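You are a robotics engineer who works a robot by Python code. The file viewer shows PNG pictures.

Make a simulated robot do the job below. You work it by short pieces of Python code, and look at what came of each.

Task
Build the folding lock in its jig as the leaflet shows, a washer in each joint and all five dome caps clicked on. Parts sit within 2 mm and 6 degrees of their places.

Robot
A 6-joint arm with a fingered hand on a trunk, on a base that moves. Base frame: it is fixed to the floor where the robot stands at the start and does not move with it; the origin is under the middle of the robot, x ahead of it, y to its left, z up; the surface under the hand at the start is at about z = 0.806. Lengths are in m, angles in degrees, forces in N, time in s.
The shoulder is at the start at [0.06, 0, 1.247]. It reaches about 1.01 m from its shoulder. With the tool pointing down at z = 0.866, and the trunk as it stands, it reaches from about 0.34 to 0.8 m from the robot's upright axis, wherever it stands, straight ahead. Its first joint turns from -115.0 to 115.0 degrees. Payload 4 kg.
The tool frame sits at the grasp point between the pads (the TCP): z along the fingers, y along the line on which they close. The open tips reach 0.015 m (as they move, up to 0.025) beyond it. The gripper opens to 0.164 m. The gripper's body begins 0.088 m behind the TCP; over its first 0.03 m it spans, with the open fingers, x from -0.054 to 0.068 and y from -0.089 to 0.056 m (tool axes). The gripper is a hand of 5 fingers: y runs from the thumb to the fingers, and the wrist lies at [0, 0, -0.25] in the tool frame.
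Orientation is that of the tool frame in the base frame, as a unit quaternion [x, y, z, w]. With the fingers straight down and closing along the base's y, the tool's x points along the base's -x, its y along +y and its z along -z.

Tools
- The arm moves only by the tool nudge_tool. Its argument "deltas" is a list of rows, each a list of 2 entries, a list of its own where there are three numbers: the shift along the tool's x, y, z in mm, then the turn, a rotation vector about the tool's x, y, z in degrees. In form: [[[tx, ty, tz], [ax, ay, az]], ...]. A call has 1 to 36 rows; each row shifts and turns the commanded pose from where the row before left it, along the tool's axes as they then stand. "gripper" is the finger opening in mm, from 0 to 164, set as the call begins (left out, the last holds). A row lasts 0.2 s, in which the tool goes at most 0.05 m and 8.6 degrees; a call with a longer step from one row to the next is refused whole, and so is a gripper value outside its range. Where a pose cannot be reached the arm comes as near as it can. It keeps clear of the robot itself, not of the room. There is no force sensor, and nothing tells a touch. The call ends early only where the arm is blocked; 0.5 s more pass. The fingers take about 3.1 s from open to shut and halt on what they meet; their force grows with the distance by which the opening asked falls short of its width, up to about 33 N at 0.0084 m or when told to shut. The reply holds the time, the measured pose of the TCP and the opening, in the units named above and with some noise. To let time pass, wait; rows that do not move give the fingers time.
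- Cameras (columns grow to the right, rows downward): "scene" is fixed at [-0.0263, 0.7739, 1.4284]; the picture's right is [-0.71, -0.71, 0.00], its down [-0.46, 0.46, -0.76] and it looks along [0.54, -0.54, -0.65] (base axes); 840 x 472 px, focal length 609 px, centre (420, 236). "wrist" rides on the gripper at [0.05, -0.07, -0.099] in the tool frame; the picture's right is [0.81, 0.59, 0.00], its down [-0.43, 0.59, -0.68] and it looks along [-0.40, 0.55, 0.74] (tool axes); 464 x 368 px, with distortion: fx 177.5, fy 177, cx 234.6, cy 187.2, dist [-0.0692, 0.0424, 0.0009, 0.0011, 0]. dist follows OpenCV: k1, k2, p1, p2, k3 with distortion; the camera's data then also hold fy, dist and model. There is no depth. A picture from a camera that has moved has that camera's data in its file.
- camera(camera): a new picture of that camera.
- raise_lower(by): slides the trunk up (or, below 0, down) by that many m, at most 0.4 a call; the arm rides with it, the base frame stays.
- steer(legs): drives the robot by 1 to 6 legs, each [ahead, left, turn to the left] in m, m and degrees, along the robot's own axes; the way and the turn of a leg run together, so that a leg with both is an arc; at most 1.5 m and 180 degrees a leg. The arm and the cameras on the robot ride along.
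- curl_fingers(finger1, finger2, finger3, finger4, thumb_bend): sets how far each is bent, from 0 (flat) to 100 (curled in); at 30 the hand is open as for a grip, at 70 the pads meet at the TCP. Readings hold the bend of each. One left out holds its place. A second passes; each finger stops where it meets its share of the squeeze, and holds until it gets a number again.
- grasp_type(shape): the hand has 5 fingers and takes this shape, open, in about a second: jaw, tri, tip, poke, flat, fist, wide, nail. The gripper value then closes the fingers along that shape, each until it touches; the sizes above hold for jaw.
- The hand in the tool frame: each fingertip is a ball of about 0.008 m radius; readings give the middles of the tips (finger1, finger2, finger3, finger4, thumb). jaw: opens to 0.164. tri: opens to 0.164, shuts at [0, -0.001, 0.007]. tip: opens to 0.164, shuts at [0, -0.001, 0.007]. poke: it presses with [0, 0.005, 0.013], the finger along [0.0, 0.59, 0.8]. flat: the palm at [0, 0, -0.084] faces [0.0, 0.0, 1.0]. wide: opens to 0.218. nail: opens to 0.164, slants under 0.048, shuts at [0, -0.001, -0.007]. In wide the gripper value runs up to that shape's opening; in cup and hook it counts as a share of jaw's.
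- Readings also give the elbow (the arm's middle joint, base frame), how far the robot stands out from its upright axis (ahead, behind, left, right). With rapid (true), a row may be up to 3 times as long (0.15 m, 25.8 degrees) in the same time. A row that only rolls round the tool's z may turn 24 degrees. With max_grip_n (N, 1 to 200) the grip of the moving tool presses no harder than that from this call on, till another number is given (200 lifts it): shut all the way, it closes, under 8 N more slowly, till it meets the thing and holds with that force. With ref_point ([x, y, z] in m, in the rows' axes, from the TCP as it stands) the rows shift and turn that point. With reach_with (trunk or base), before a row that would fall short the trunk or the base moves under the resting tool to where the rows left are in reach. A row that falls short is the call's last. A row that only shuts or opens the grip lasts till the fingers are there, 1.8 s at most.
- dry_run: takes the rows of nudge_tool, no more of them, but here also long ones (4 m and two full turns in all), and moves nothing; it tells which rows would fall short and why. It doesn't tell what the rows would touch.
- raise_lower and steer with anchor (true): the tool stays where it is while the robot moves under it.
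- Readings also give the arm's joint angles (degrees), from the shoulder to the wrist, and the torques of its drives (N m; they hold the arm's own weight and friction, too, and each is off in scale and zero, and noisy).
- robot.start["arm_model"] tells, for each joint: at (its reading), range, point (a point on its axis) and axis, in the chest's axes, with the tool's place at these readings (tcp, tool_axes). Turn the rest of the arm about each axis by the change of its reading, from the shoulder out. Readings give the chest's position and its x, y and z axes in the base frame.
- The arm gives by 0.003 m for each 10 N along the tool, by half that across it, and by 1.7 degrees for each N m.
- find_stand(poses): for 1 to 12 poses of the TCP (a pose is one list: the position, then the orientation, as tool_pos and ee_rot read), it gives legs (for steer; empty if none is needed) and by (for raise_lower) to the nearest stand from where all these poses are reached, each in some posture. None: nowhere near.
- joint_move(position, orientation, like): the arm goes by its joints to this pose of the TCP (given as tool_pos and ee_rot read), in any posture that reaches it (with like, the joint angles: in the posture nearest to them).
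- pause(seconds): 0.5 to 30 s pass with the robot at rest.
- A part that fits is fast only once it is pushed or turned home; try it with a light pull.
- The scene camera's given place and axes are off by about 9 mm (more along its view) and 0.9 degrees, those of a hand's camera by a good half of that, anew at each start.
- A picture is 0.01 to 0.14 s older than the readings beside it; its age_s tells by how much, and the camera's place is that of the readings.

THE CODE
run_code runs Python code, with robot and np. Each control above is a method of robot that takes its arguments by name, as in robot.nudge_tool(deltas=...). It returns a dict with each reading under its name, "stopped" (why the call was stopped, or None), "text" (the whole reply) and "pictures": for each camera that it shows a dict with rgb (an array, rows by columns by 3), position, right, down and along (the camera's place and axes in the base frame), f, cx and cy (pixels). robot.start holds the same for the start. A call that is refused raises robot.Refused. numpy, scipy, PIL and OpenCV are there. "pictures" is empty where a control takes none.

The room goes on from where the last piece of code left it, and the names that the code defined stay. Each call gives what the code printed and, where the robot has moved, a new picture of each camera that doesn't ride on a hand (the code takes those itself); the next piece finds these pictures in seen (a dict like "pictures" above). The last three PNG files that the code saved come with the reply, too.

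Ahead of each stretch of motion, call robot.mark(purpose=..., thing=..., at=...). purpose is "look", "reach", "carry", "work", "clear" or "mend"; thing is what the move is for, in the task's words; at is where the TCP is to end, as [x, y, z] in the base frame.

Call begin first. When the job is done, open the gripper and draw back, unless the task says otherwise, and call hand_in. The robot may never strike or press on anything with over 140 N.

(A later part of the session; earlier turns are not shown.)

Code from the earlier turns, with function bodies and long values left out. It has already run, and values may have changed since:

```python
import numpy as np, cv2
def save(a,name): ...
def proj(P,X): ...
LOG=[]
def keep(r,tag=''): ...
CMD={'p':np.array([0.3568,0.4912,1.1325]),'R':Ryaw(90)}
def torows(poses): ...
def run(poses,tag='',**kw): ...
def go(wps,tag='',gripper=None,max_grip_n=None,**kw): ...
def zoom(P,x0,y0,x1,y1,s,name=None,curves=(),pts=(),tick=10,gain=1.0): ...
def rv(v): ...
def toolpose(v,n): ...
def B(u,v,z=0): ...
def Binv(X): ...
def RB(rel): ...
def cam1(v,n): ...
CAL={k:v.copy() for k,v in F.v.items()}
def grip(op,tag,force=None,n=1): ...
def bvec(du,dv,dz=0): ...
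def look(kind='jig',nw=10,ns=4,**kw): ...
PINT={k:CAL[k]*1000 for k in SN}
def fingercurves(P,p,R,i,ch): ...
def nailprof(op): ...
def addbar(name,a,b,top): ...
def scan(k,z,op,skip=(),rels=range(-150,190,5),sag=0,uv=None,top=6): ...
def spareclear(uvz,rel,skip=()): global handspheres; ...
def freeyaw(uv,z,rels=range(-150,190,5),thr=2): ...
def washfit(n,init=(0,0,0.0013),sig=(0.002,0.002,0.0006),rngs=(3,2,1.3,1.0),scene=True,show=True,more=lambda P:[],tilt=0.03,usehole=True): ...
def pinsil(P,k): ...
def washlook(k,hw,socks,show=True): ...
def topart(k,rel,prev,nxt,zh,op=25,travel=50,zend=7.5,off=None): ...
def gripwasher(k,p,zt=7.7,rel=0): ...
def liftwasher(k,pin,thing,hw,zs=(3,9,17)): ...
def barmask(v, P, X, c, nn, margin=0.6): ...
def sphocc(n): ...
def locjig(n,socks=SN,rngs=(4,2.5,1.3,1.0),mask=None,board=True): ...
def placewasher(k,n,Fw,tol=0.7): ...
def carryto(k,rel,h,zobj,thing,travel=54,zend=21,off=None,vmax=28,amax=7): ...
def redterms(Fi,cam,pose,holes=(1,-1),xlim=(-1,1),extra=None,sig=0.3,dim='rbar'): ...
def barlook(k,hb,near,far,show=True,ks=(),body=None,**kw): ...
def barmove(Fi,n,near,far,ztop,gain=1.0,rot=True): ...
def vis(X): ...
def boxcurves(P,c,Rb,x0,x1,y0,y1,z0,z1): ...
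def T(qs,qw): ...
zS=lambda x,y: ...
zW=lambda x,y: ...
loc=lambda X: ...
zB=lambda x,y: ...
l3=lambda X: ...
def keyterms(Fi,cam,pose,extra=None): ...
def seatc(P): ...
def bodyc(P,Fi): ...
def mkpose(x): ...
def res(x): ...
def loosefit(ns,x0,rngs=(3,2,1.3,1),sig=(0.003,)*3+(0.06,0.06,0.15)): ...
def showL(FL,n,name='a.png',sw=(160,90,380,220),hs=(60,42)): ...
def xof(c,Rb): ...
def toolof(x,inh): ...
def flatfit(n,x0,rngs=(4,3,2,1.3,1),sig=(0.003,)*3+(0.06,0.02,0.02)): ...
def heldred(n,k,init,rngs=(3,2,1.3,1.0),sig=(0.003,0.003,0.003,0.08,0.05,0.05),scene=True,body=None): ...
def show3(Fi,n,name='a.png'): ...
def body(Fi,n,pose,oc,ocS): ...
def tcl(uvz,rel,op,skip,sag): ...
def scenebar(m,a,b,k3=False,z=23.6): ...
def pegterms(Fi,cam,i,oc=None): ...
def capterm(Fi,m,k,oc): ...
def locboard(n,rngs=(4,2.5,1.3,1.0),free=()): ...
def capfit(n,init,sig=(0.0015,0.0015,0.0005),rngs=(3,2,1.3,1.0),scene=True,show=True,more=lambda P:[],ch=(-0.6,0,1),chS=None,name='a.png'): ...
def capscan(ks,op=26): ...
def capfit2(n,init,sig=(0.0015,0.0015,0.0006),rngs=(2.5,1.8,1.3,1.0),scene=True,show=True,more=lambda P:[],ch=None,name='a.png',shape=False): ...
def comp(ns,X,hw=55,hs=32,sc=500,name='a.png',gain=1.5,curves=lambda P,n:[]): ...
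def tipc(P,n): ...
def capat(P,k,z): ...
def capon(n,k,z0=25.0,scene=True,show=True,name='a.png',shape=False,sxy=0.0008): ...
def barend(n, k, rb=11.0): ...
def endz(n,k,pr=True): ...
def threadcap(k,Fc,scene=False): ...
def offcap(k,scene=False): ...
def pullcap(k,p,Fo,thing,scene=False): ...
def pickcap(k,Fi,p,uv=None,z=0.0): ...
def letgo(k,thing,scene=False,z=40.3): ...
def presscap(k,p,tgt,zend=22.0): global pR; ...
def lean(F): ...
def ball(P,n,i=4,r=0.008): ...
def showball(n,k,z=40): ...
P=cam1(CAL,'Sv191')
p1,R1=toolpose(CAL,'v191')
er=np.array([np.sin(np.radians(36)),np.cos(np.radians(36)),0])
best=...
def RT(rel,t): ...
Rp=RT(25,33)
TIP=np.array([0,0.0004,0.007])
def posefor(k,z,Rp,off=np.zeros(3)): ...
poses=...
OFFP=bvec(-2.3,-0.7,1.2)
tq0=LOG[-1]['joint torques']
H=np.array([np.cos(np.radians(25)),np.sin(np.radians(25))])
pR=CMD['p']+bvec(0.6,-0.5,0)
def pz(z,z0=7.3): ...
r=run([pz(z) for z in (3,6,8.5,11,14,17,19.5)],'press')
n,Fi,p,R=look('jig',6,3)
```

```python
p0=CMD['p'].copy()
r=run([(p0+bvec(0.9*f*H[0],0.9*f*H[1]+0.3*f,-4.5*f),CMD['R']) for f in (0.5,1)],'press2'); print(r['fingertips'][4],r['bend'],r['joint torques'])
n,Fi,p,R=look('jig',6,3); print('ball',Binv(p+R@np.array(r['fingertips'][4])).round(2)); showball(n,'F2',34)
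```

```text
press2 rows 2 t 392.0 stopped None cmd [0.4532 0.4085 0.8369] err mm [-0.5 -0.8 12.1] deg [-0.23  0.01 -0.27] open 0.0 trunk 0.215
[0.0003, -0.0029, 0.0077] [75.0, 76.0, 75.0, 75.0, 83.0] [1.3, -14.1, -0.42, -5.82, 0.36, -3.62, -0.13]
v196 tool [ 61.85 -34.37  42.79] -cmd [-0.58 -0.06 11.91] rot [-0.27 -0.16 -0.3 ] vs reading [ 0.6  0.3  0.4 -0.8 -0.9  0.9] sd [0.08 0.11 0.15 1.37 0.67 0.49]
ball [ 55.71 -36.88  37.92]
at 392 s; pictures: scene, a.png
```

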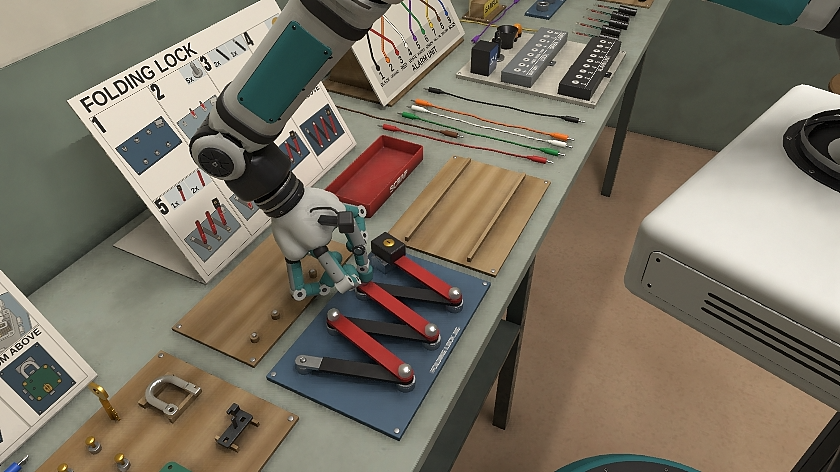

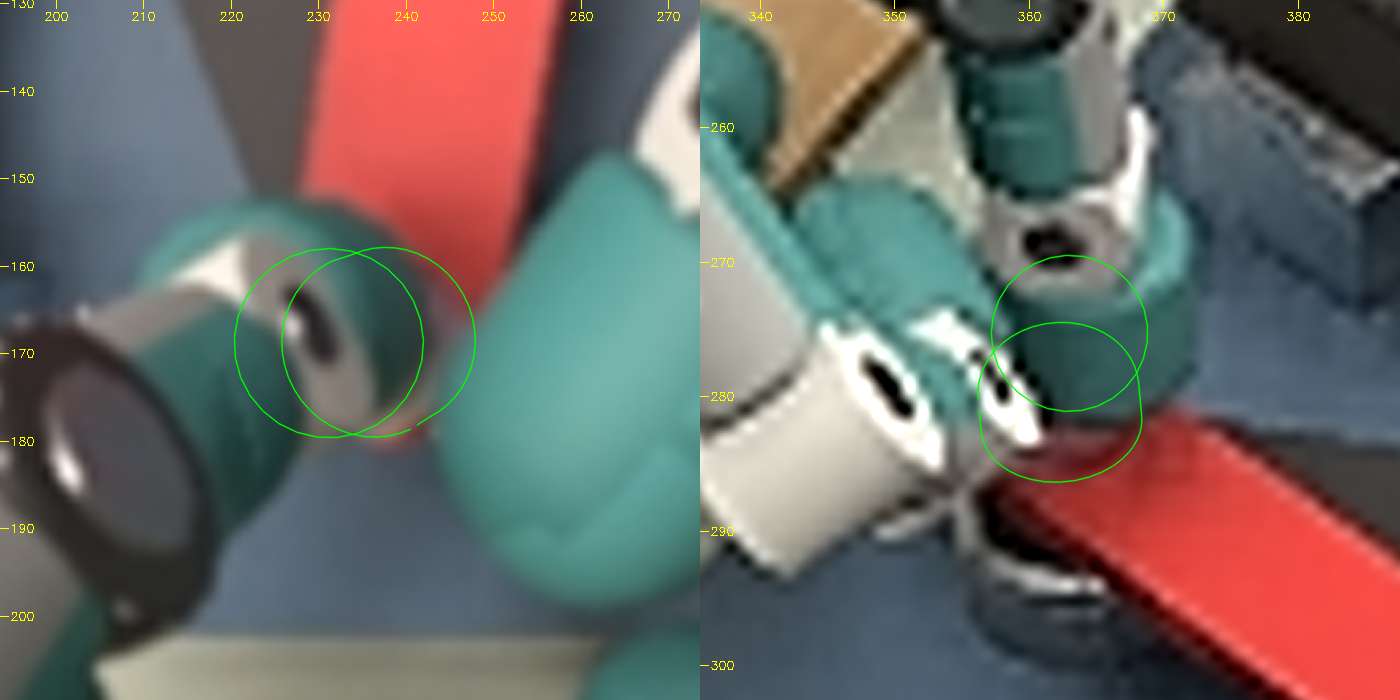

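```python
robot.mark(purpose='reach',thing='fourth dome cap: thumb over its top',at=list(posefor('F1',50,Rp)))
o2=OFFP+bvec(-0.6,0.4,0)
r=go([(posefor('F2',56,Rp,o2),None),(posefor('F1',56,Rp,o2),None),(posefor('F1',50,Rp,o2),None)],'to F1',vmax=22,amax=8,blend=0.006); print(r['fingertips'][4],r['bend'],r['joint torques'])
n,Fi,p,R=look('jig',10,6); print('ball',Binv(p+R@np.array(r['fingertips'][4])).round(2),Binv(p+R@TIP).round(2))
comp([n],B(*PINT['F2'],30),hw=150,hs=90,sc=700,name='b.png',gain=1.2)
F=capon2(n,'F2',z0=25); lean(F)
```

```text
to F1 rows 7 t 393.8 stopped None cmd [0.4316 0.4773 0.8609] err mm [-1.5 -0.9  1.2] deg [-0.08 -0.21 -0.37] open 0.0 trunk 0.215
[-0.0002, -0.0007, 0.006] [75.0, 76.0, 75.0, 75.0, 84.0] [1.31, -26.64, -0.36, -9.1, -0.01, 0.57, -0.13]
v197 tool [61.78 37.87 56.75] -cmd [-1.57 -0.22  1.86] rot [-0.18 -0.3  -0.23] vs reading [ 0.2  0.3  0.  -1.7 -1.2  1.5] sd [0.11 0.12 0.12 0.84 0.61 0.63]
ball [58.38 36.06 52.09] [58.65 36.39 50.65]
cap on F2 [ 57.98 -35.89  24.11] sd [0.24 0.37 0.41] [8.3 9.4 4.3] [('sil', 37), ('silS', 51)]
  axis lean (u,v) deg [-4.5 -4.1] [2.7 3.2]
at 394 s; pictures: scene, b.png, a.png
```

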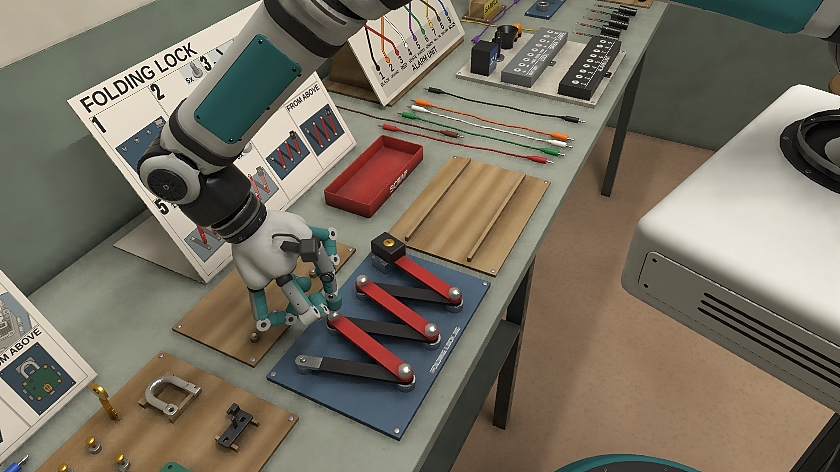

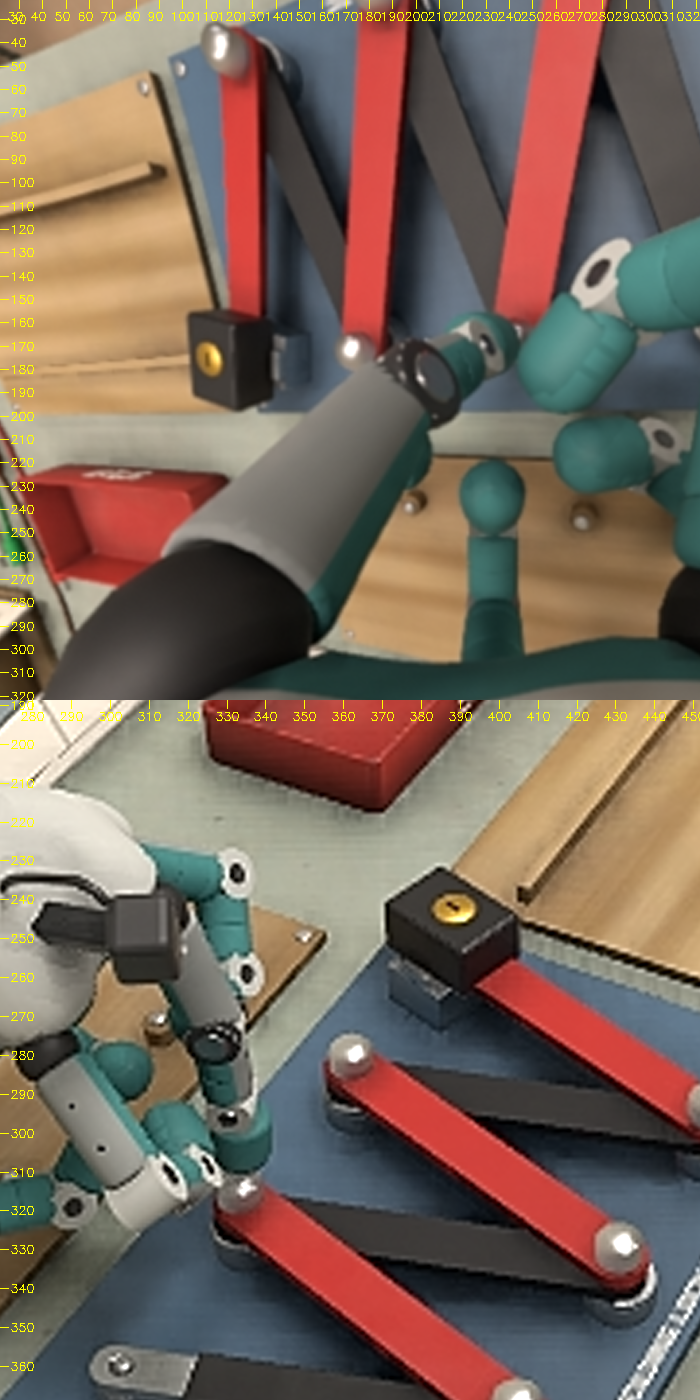

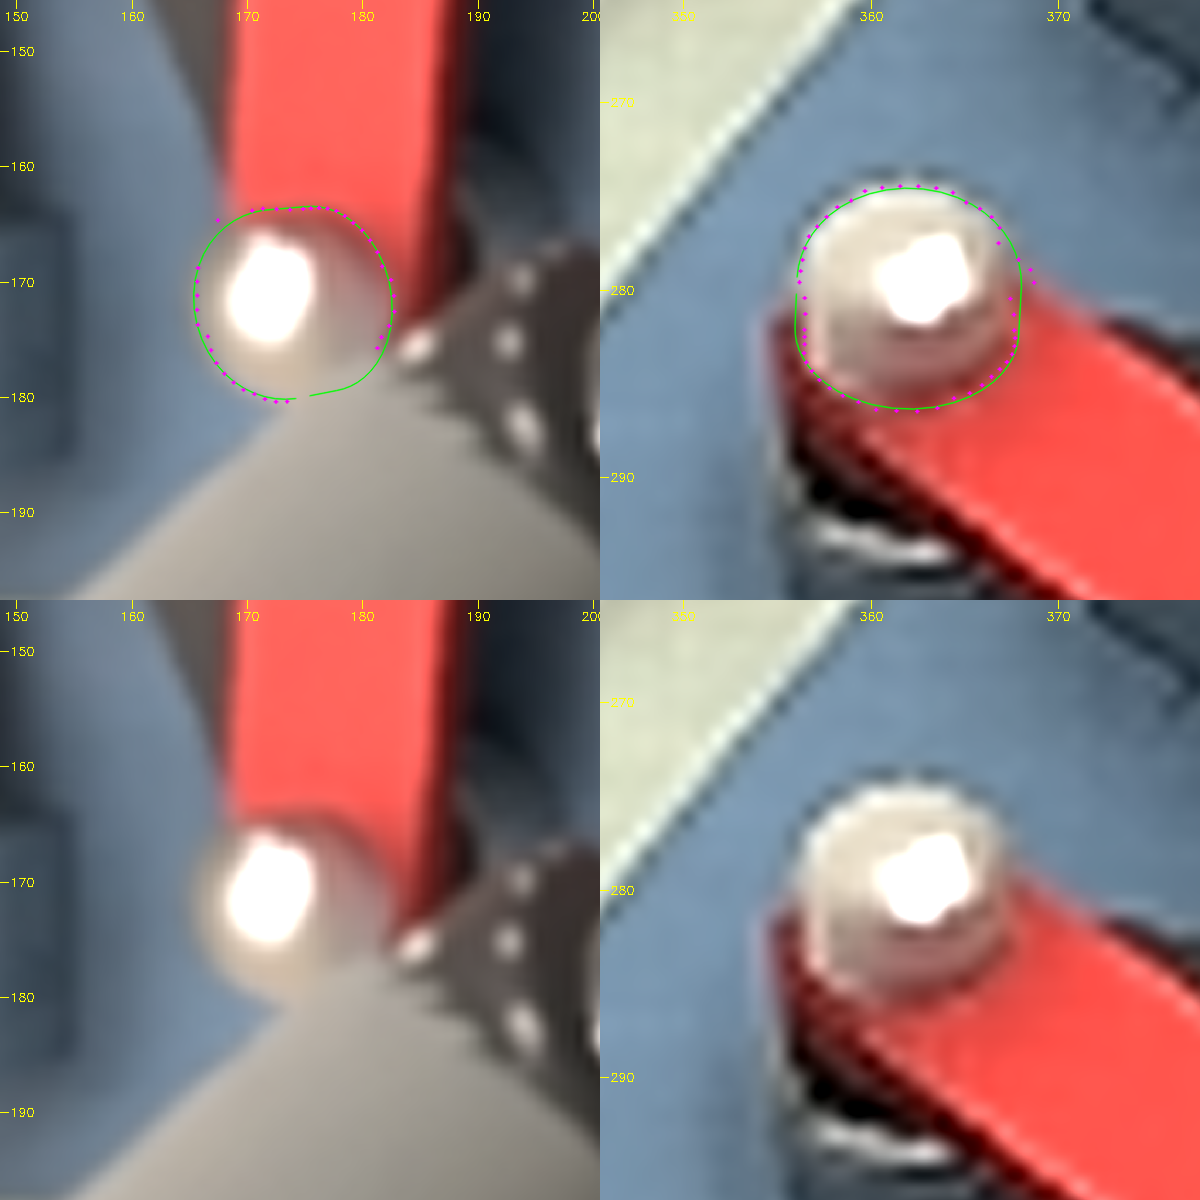

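```python
print(n, LOG[-1]['tag'], LOG[-1]['t'], Binv(CMD['p']).round(2))
out=[]
for cam in ('Sv191','S'+n):
    P=cam1(CAL,cam); row=[]
    for k in ('N1','N2','N3','F1','F2'):
        q=np.round(proj(P,B(*PINT[k],26))[0]); h=12
        row.append(cv2.resize(zoom(P,q[0]-h,q[1]-h,q[0]+h,q[1]+h,330/2/h,gain=1.1,curves=[capat(P,k,24.3)]),(330,330)))
    out.append(np.hstack(row))
save(np.vstack(out),'b.png')
showball(n,'F1',38)
```

```text
v197 to F1 393.8 [63.34 37.59 54.89]
at 394 s; pictures: b.png, a.png
```

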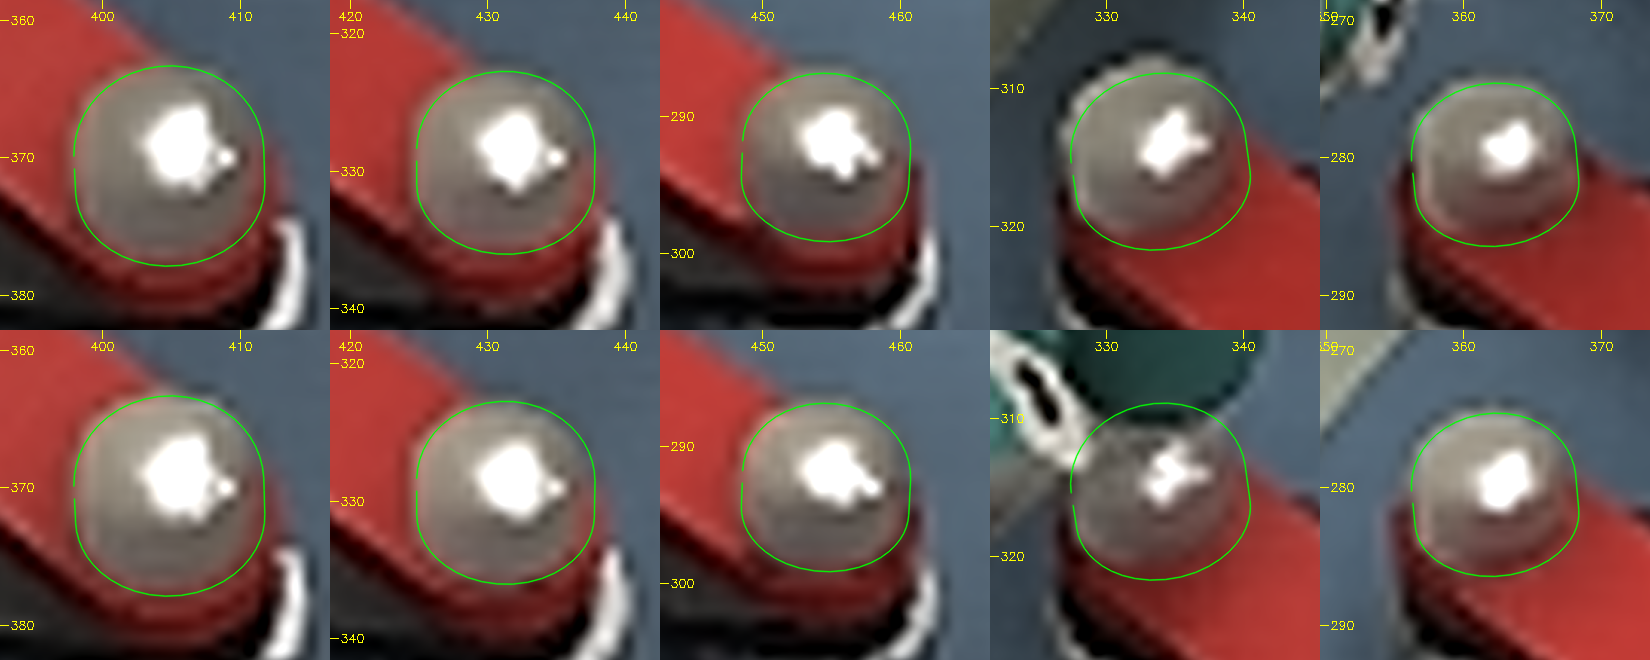

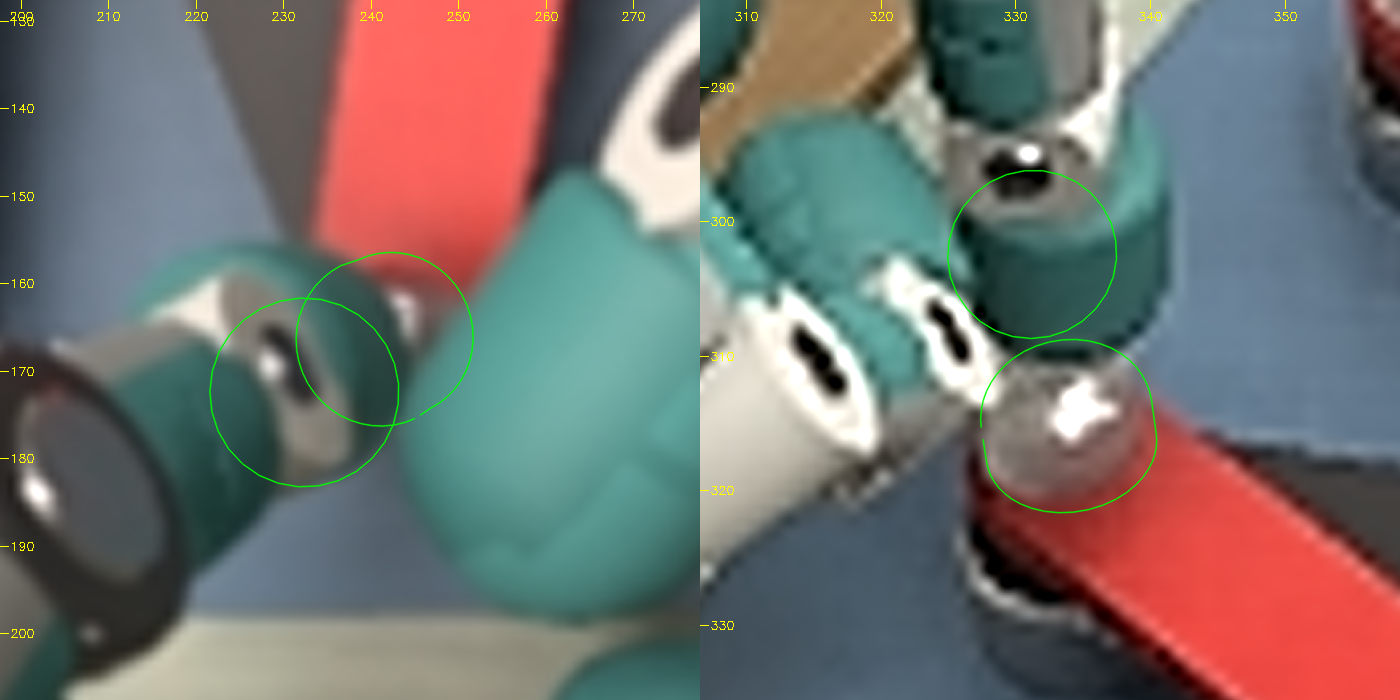

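```python
robot.mark(purpose='work',thing='fourth dome cap: press on its top till it clicks',at=list(posefor('F1',38,Rp)))
tq0=LOG[-1]['joint torques']; nh=n; pR=CMD['p'].copy()
r=run([(pR+bvec(0,0,-z),CMD['R']) for z in (3,6,9,12.5,16.5,20.5,23,24.3)],'press'); print(r['fingertips'][4],r['bend'],tq0,r['joint torques'])
n,Fi,p,R=look('jig',6,3); print('ball',Binv(p+R@np.array(r['fingertips'][4])).round(2)); showball(n,'F1',34)
```

```text
press rows 8 t 395.8 stopped None cmd [0.4316 0.4773 0.8366] err mm [ 0.9  0.6 11.2] deg [-0.28 -0.12 -0.34] open 0.0 trunk 0.215
[-0.0002, -0.0041, 0.0079] [75.0, 76.0, 75.0, 75.0, 83.0] [1.31, -26.64, -0.36, -9.1, -0.01, 0.57, -0.13] [1.08, -12.7, -0.33, -5.42, 0.28, -3.96, -0.11]
v198 tool [63.89 38.75 42.63] -cmd [ 0.15  1.27 12.04] rot [-0.36 -0.1  -0.36] vs reading [ 0.2 -0.   0.8 -0.8  0.9  0.2] sd [0.12 0.1  0.14 0.8  0.96 0.59]
ball [56.93 35.33 38.26]
at 396 s; pictures: scene, a.png
```

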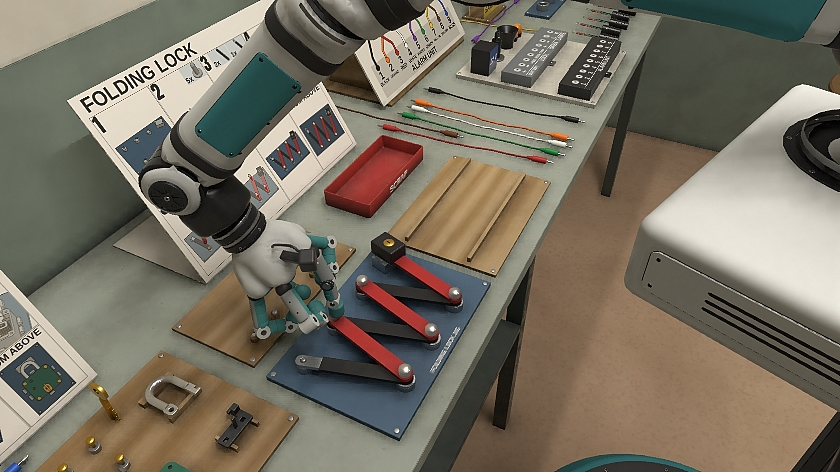

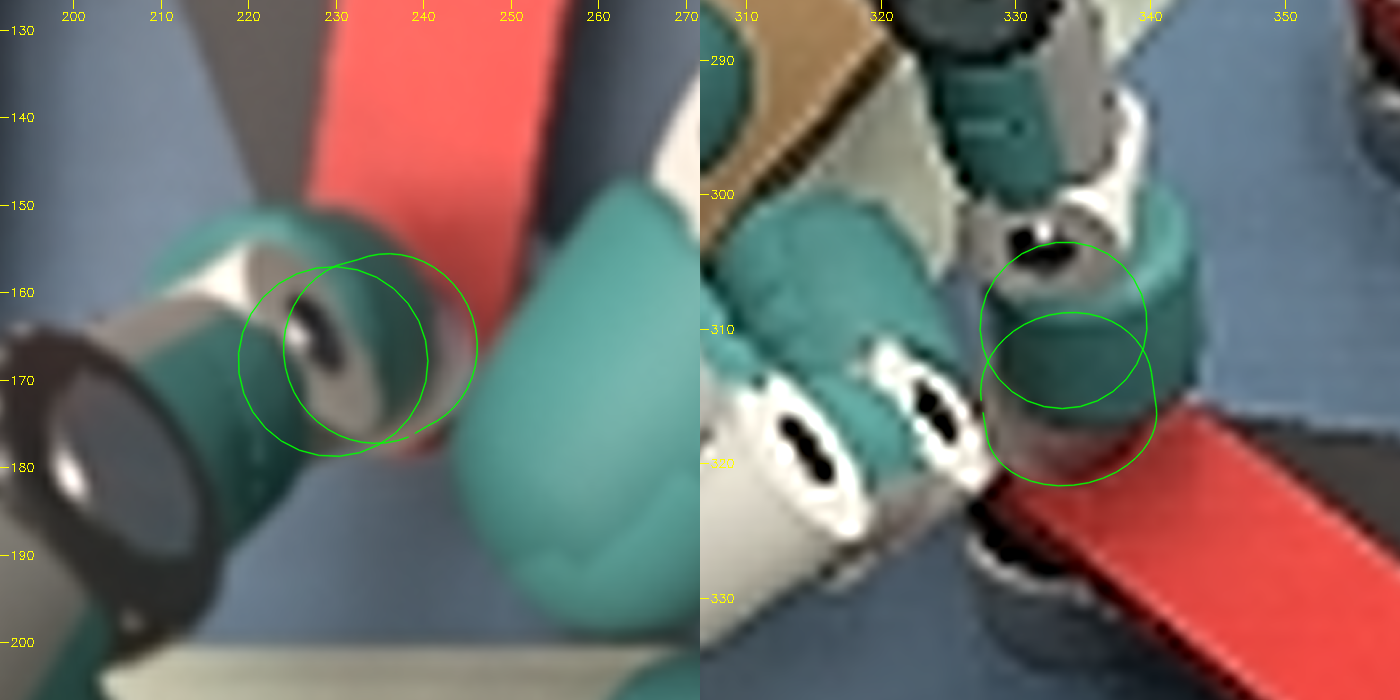

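```python
robot.mark(purpose='reach',thing='fourth dome cap: light pull check',at=list(B(*PINT['F1'],26)))
OFFU=bvec(-2.4,-1.0,1.4)
r=go([(pR+bvec(0,0,6),None),(B(*PINT['F1'],76)-OFFU,RB(71))],'upright',vmax=26,amax=9,blend=0.008); print(r['fingertips'][4],r['bend'])
r=robot.grasp_type(shape='nail'); d=keep(r,'nail'); d['cp']=CMD['p'].copy(); d['cR']=CMD['R'].copy(); print(r['opening'],r['t'])
n,Fi,p,R=look('jig',10,6); nclick=n
for k in ('F1','F2'):
    F=capon(n,k,z0=24.8,show=False)
out=[]
for cam in ('Sv191','S'+n):
    P=cam1(CAL,cam); row=[]
    for k in ('N1','N2','N3','F1','F2'):
        q=np.round(proj(P,B(*PINT[k],26))[0]); h=12
        row.append(cv2.resize(zoom(P,q[0]-h,q[1]-h,q[0]+h,q[1]+h,330/2/h,gain=1.1,curves=[capat(P,k,24.3)]),(330,330)))
    out.append(np.hstack(row))
save(np.vstack(out),'b.png')
Fo=capon(n,'F1',z0=24.8)
```

```text
upright rows 11 t 398.5 stopped None cmd [0.4284 0.4754 0.8806] err mm [-3.  -0.9  0.9] deg [-0.23 -0.46 -0.68] open 0.0 trunk 0.215
[-0.0002, 0.0006, 0.0048] [75.0, 76.0, 75.0, 75.0, 84.0]
0.1615 399.4
v199 tool [57.08 35.99 75.87] -cmd [-2.22 -1.61  1.27] rot [-0.3  -0.61 -0.74] vs reading [ 1.  -0.4  0.7 -1.3 -3.1  0.1] sd [0.12 0.11 0.15 0.9  0.78 0.6 ]
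cap on F1 [58.14 36.12 24.63] sd [0.13 0.1  0.19] [8.3 9.4 4.3] [('sil', 52), ('silS', 52)]
cap on F2 [ 57.87 -36.    24.45] sd [0.2  0.12 0.38] [8.3 9.4 4.3] [('sil', 51), ('silS', 31)]
cap on F1 [58.14 36.12 24.63] sd [0.13 0.1  0.19] [8.3 9.4 4.3] [('sil', 52), ('silS', 52)]
at 399 s; pictures: scene, b.png, a.png
```

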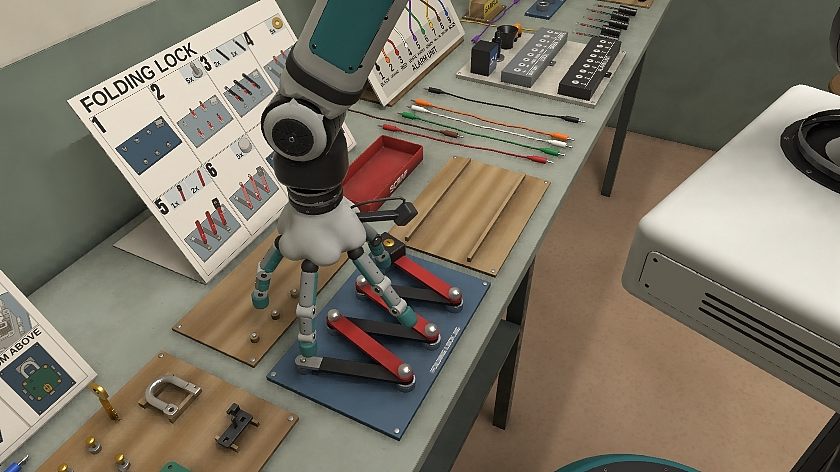

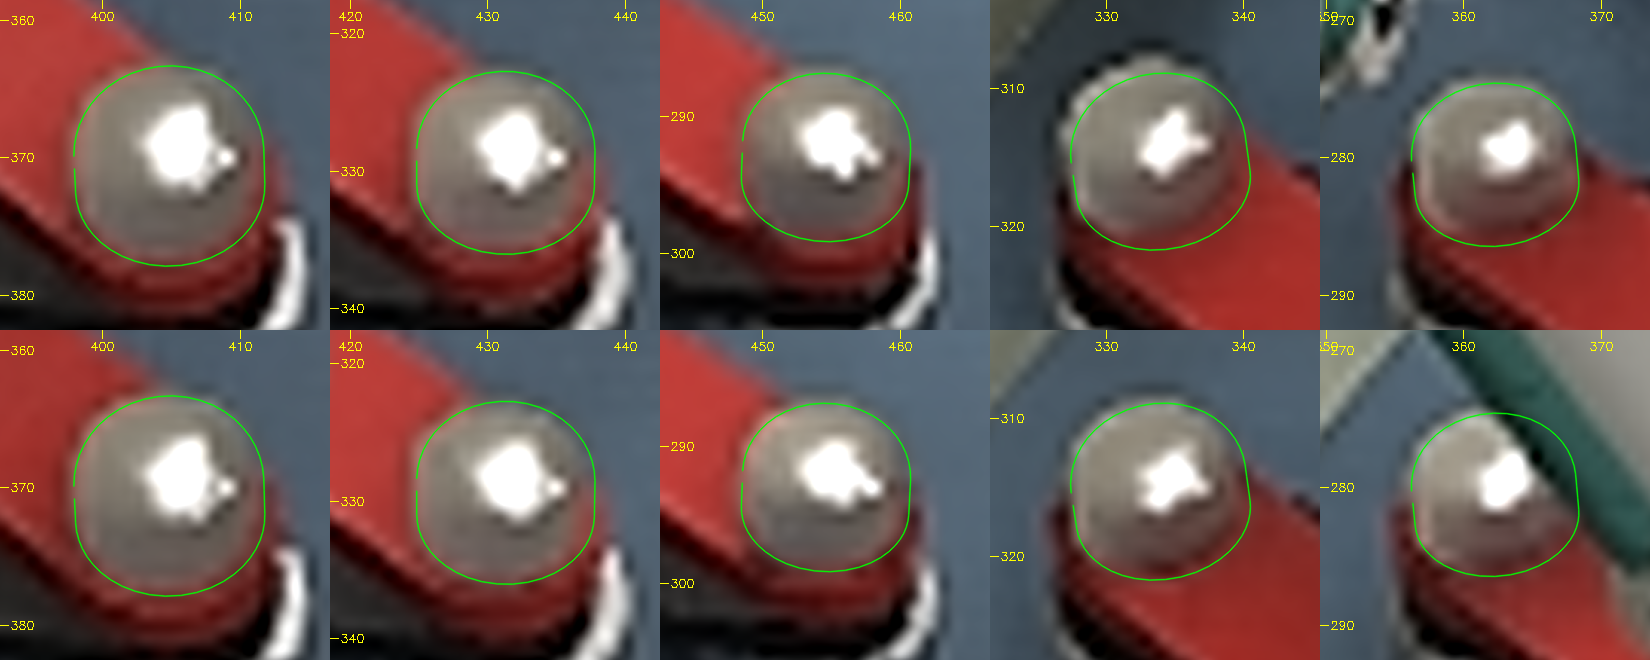

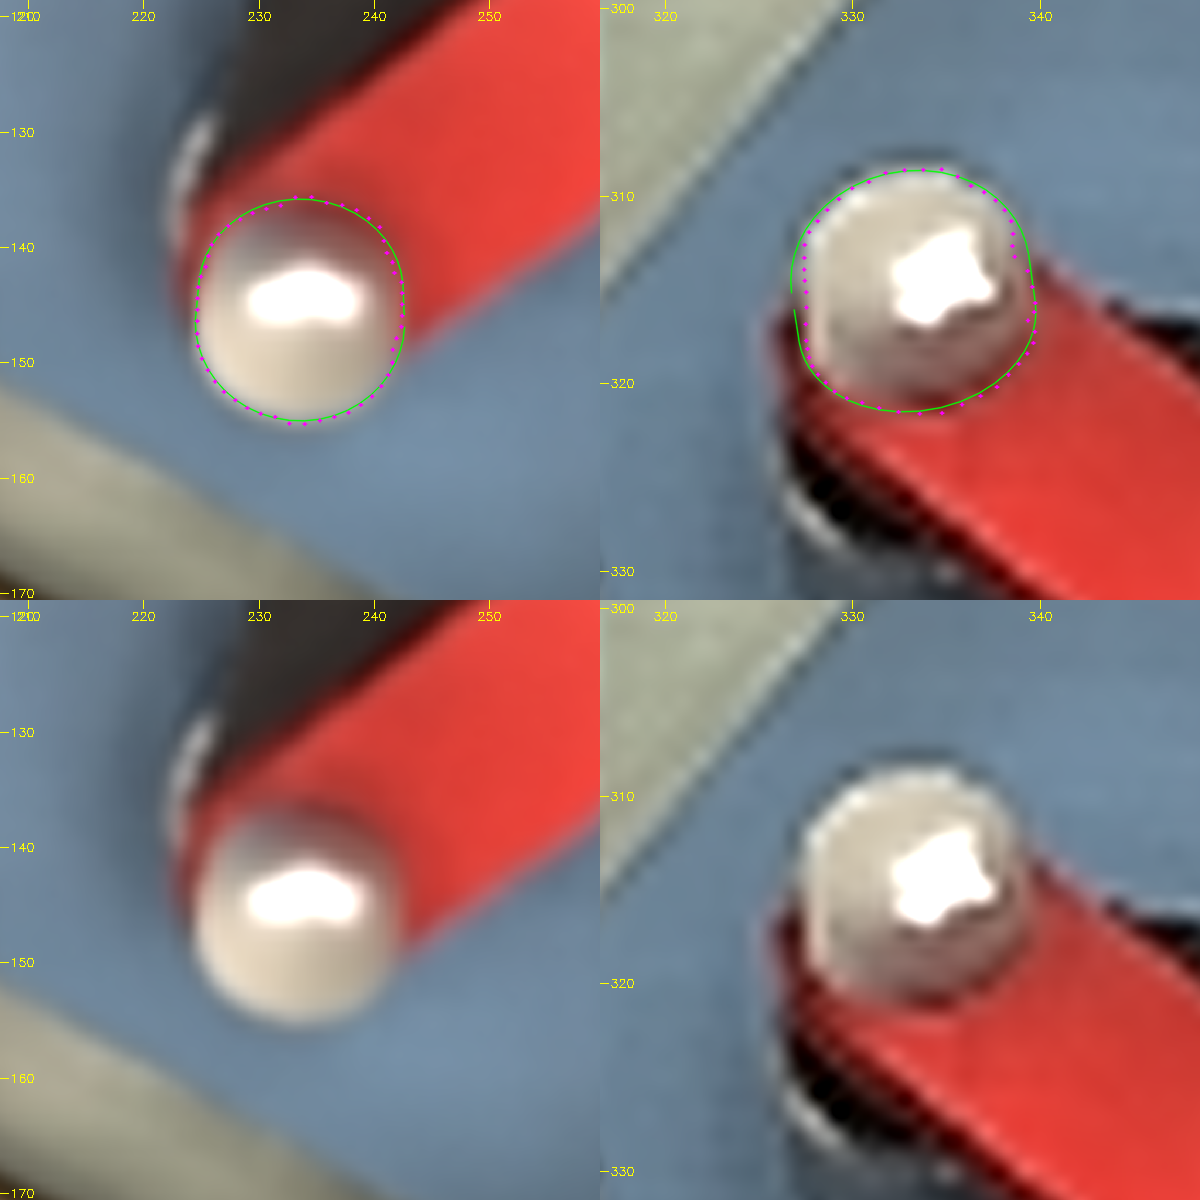

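```python
p0=CMD['p'].copy(); cb=Binv(Fo.pose(Fo.v)[0]); tb=Binv(p); e=0.5*(cb[:2]+np.array(PINT['F1']))-tb[:2]
r=run([(p0+bvec(e[0]*f,e[1]*f,-12*f),CMD['R']) for f in np.linspace(0,1,13)[1:]],'close',gripper=21,max_grip_n=200); print(r['fingertips'],r['bend'])
if r['opening']>0.024: r=grip(21,'close2'); print(r['fingertips'],r['bend'])
assert r['opening']<0.024
r=go([(p0+bvec(e[0],e[1],26.6-tb[2]),None)],'down',vmax=14,amax=6); print(r['fingertips'],r['bend'])
def pull2(k,thing):
    robot.mark(purpose='work',thing=thing+': light pull',at=list(B(*PINT[k],31)))
    r=grip(0,'pinch',force=5); print(r['fingertips'][1:3],r['fingertips'][4],r['bend'],r['joint torques'])
    n1,Fi,p,R=look('jig',10,4); p0=CMD['p'].copy()
    r=run([(p0+bvec(0,0,z),CMD['R']) for z in (1.5,3.3,5)],'pull'); print(r['fingertips'][1:3],r['fingertips'][4],r['bend'],r['joint torques'])
    m,Fi,p,R=look('jig',10,4); F=capon(n1,k,show=False,sxy=0.0006); F=capon(m,k,show=False,sxy=0.0006)
    comp([n1,m],B(*PINT[k],24),hw=30,hs=20,sc=640,curves=lambda P,n:[capat(P,k,24.5)])
    return m,p
n,p=pull2('F1','fourth dome cap')
```

```text
close rows 12 t 402.3 stopped None cmd [0.429  0.4756 0.8686] err mm [-1.7 -1.8  1. ] deg [-0.12 -0.23 -0.45] open 0.0243 trunk 0.215
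[[0.1097, -0.036, -0.0083], [0.0112, 0.0149, -0.0081], [-0.0109, 0.015, -0.0077], [-0.112, -0.0369, -0.0106], [0.0005, -0.0221, -0.0069]] [4.0, 71.0, 71.0, 0.0, 57.0]
close2 rows 1 t 403.0 stopped None cmd [0.429  0.4756 0.8686] err mm [-1.6 -1.6  0.9] deg [-0.12 -0.23 -0.45] open 0.0216 trunk 0.215
[[0.1089, -0.0351, -0.0084], [0.0112, 0.0149, -0.0081], [-0.0109, 0.015, -0.0077], [-0.1086, -0.0367, -0.0065], [0.0001, -0.0187, -0.0085]] [6.0, 71.0, 71.0, 8.0, 59.0]
down rows 5 t 404.5 stopped None cmd [0.429  0.4756 0.8313] err mm [-1.8 -1.4  1.5] deg [-0.12 -0.23 -0.45] open 0.022 trunk 0.215
[[0.1089, -0.0351, -0.0084], [0.0112, 0.0149, -0.0081], [-0.0109, 0.015, -0.0077], [-0.1088, -0.0348, -0.0067], [0.0001, -0.0187, -0.0085]] [6.0, 71.0, 71.0, 8.0, 59.0]
pinch rows 1 t 405.8 stopped None cmd [0.429  0.4756 0.8313] err mm [-1.8 -1.4  1.6] deg [-0.12 -0.23 -0.45] open 0.0125 trunk 0.215
[[0.0076, 0.0114, -0.0069], [-0.0086, 0.011, -0.0075]] [-0.0001, -0.0134, -0.0077] [16.0, 73.0, 73.0, 14.0, 61.0] [1.23, -22.75, -0.31, -7.59, 0.01, -0.1, -0.15]
v200 tool [58.55 35.88 26.43] -cmd [-1.4  -1.44  1.09] rot [-0.12 -0.31 -0.39] vs reading [ 0.6 -0.1  0.3 -1.1 -0.9  0.9] sd [0.16 0.17 0.07 0.96 0.57 0.64]
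pull rows 3 t 406.8 stopped None cmd [0.429  0.4756 0.8363] err mm [-0.5 -1.3 -0. ] deg [-0.12 -0.23 -0.45] open 0.012 trunk 0.215
[[0.0089, 0.0114, -0.0082], [-0.0069, 0.0096, -0.0086]] [0.0007, -0.0131, -0.0078] [15.0, 73.0, 73.0, 23.0, 61.0] [0.93, -23.81, -0.24, -7.83, -0.14, -0.08, -0.1]
v201 tool [58.81 35.37 30.63] -cmd [-0.99 -1.84  0.3 ] rot [-0.11 -0.28 -0.36] vs reading [ 0.1 -0.8  0.2  0.2 -1.   1. ] sd [0.16 0.12 0.07 0.8  0.52 0.61]
cap on F1 [58.4  35.82 24.54] sd [0.22 0.19 0.35] [8.3 9.4 4.3] [('sil', 14), ('silS', 18)]
cap on F1 [58.55 35.51 24.83] sd [0.22 0.19 0.38] [8.3 9.4 4.3] [('sil', 14), ('silS', 14)]
at 407 s; pictures: scene, a.png
```

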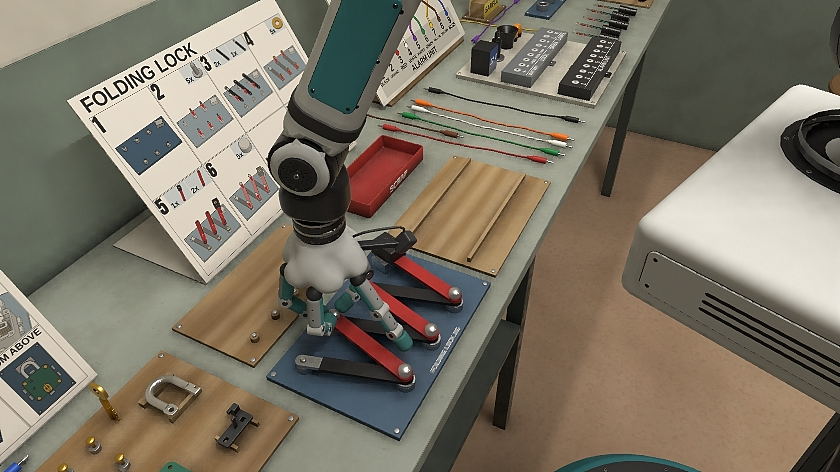

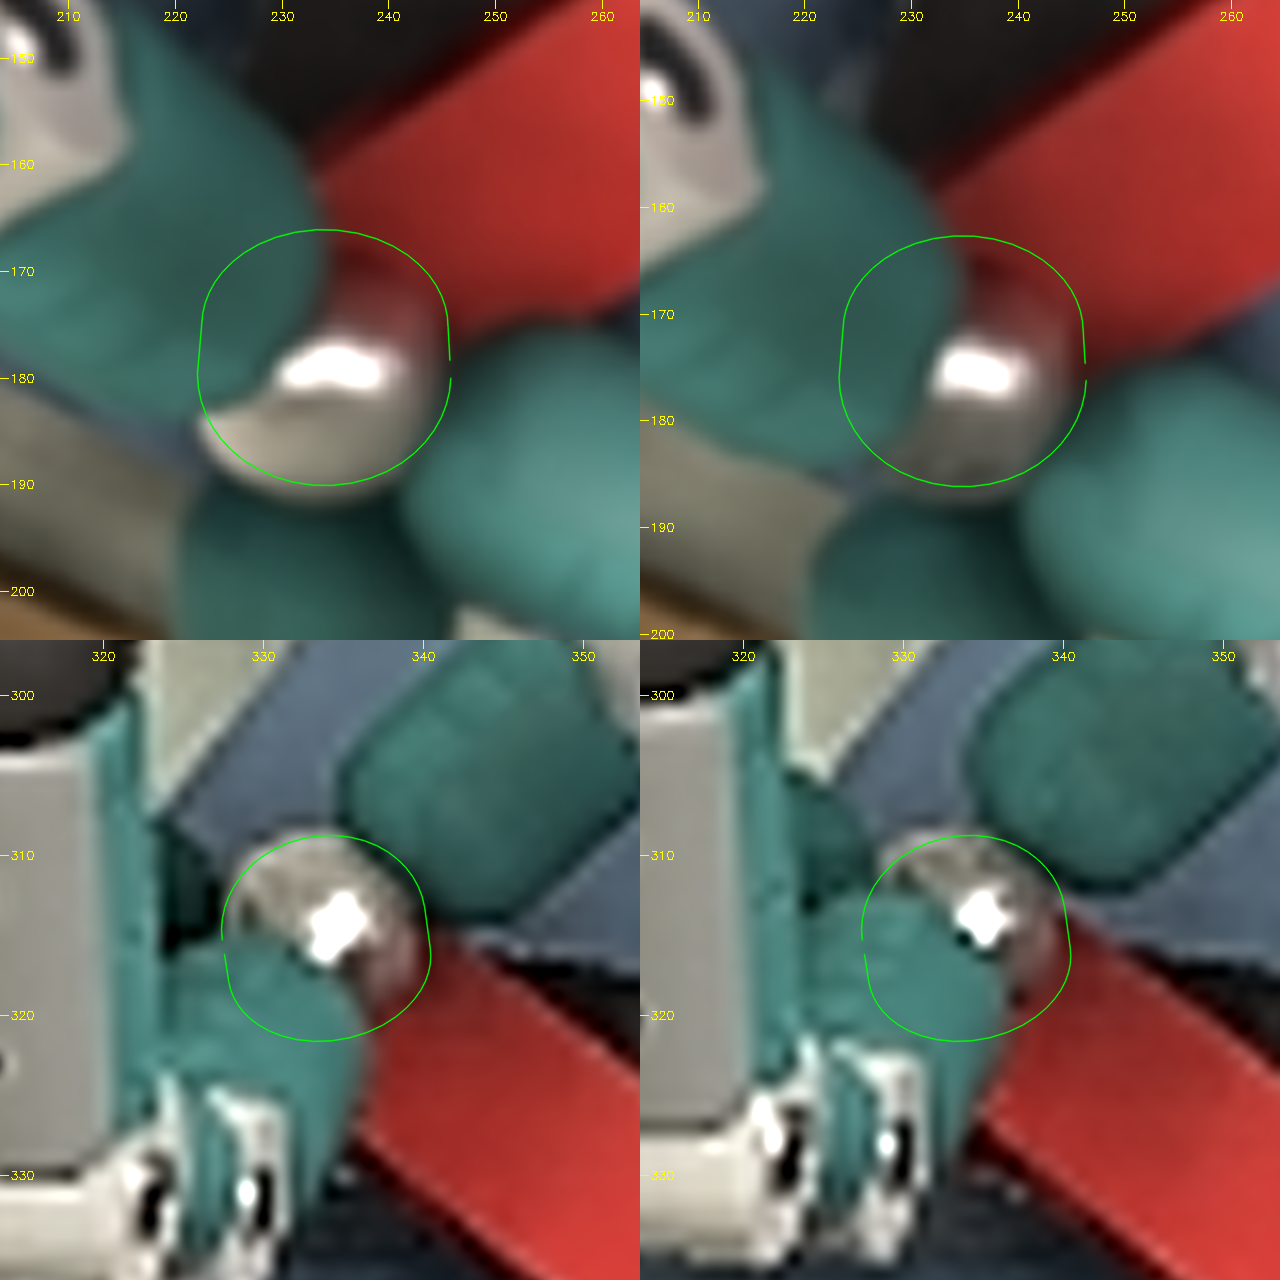

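```python
robot.mark(purpose='reach',thing='fifth dome cap: light pull check',at=list(B(*PINT['F2'],27)))
grip(20,'release',force=200)
o=bvec(-1.9,-1.0,1.3); tgt=B(57.6,-36.0,27.0)-o; p0=CMD['p'].copy(); top=B(0,0,50)[2]
r=go([([p0[0],p0[1],top],None),([tgt[0],tgt[1],top],RB(69)),(tgt+[0,0,0.013],None)],'to F2',vmax=24,amax=8,blend=0.008,vend=6); print(r['fingertips'],r['bend'])
n,Fi,p,R=look('jig',10,4); Fo=capon(n,'F2',z0=24.5)
```

```text
release rows 1 t 408.1 stopped None cmd [0.429  0.4756 0.8363] err mm [-0.4 -1.2  0.4] deg [-0.12 -0.23 -0.45] open 0.0198 trunk 0.215
to F2 rows 6 t 409.9 stopped None cmd [0.4506 0.4071 0.8447] err mm [-1.5 -2.6  0.7] deg [-0.   -0.11 -0.39] open 0.0207 trunk 0.215
[[0.1106, -0.0364, -0.0085], [0.0099, 0.0143, -0.008], [-0.01, 0.0155, -0.0069], [-0.1118, -0.0356, -0.0094], [0.0002, -0.0175, -0.0081]] [0.0, 71.0, 71.0, 0.0, 59.0]
v202 tool [ 56.86 -36.88  39.59] -cmd [-1.93 -2.61  0.89] rot [-0.01 -0.28 -0.38] vs reading [ 0.4 -0.4  0.2 -0.3 -2.4  0.1] sd [0.34 0.19 0.19 1.5  0.79 1.08]
cap on F2 [ 58.02 -36.09  24.8 ] sd [0.16 0.13 0.22] [8.3 9.4 4.3] [('sil', 34), ('silS', 23)]
at 410 s; pictures: scene, a.png
```

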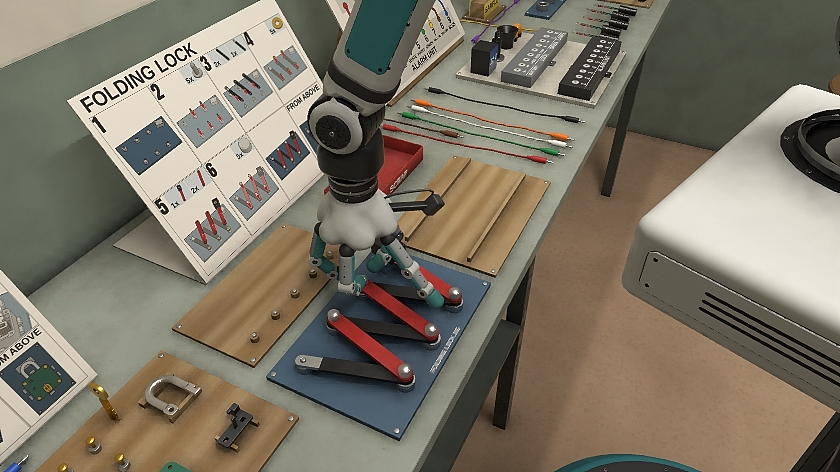

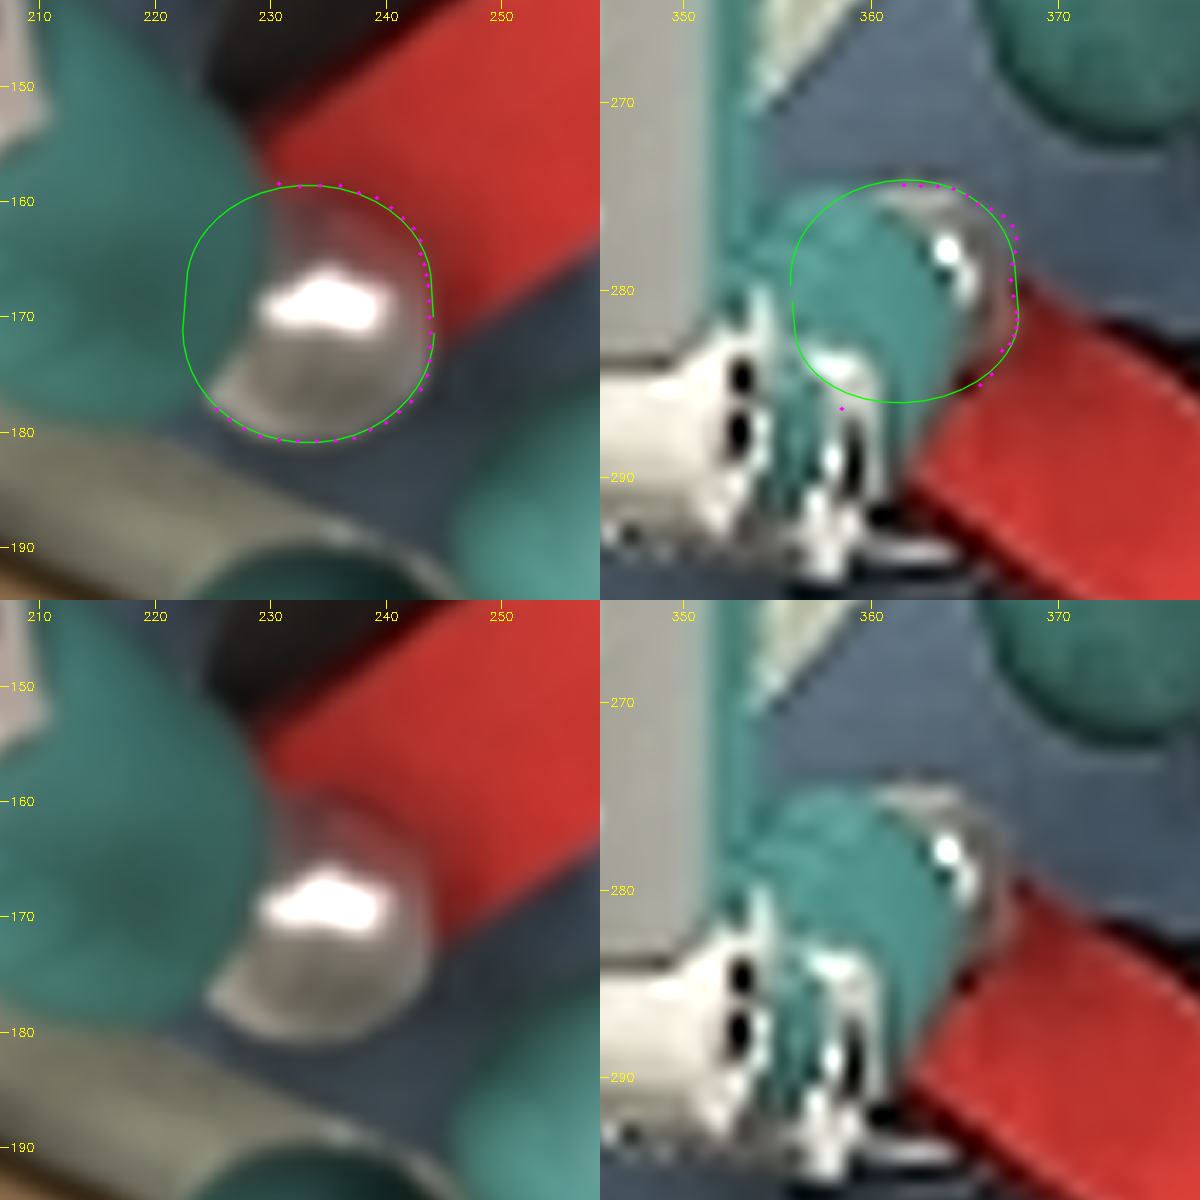

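```python
p0=CMD['p'].copy(); tb=Binv(p); d=np.array([57.7,-35.9,26.7])-tb
r=run([(p0+bvec(d[0]*a,d[1]*a,d[2]*f),CMD['R']) for a,f in ((0.7,0.3),(1,0.75),(1,1))],'down')
n,p=pull2('F2','fifth dome cap')
```

```text
down rows 3 t 410.8 stopped None cmd [0.4511 0.4083 0.8318] err mm [-2.4 -0.4  0.9] deg [-0.12 -0.11 -0.51] open 0.0207 trunk 0.215
pinch rows 1 t 412.1 stopped None cmd [0.4511 0.4083 0.8318] err mm [-2.7 -0.8  1. ] deg [-0.12 -0.11 -0.51] open 0.0122 trunk 0.215
[[0.0087, 0.0114, -0.0079], [-0.0077, 0.0112, -0.0064]] [0.0, -0.0144, -0.0083] [14.0, 73.0, 73.0, 14.0, 61.0] [0.99, -22.39, -0.2, -7.52, 0.03, -0.1, -0.12]
v203 tool [ 58.32 -34.32  26.52] -cmd [-1.83 -0.91  0.71] rot [ 0.03 -0.3  -0.44] vs reading [ 1.1 -0.1  0.4  0.5 -2.4  0.7] sd [0.32 0.61 0.39 1.63 1.   1.43]
pull rows 3 t 413.2 stopped None cmd [0.4511 0.4083 0.8368] err mm [-2.8 -1.  -0.6] deg [-0.12 -0.11 -0.51] open 0.0114 trunk 0.215
[[0.0085, 0.0097, -0.0076], [-0.0066, 0.0099, -0.0082]] [0.0003, -0.0132, -0.0084] [22.0, 73.0, 73.0, 23.0, 61.0] [1.23, -23.3, -0.4, -7.53, 0.0, -0.07, -0.16]
v204 tool [ 58.18 -34.18  30.31] -cmd [-2.01 -0.82 -0.51] rot [-0.02 -0.28 -0.46] vs reading [ 0.2 -0.2 -0.2  0.4 -2.2  1. ] sd [0.58 0.67 0.4  1.75 1.08 1.57]
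cap on F2 [ 57.98 -35.38  24.89] sd [0.25 0.2  0.38] [8.3 9.4 4.3] [('sil', 14), ('silS', 15)]
cap on F2 [ 57.67 -35.27  25.24] sd [0.23 0.2  0.38] [8.3 9.4 4.3] [('sil', 13), ('silS', 13)]
at 413 s; pictures: scene, a.png
```

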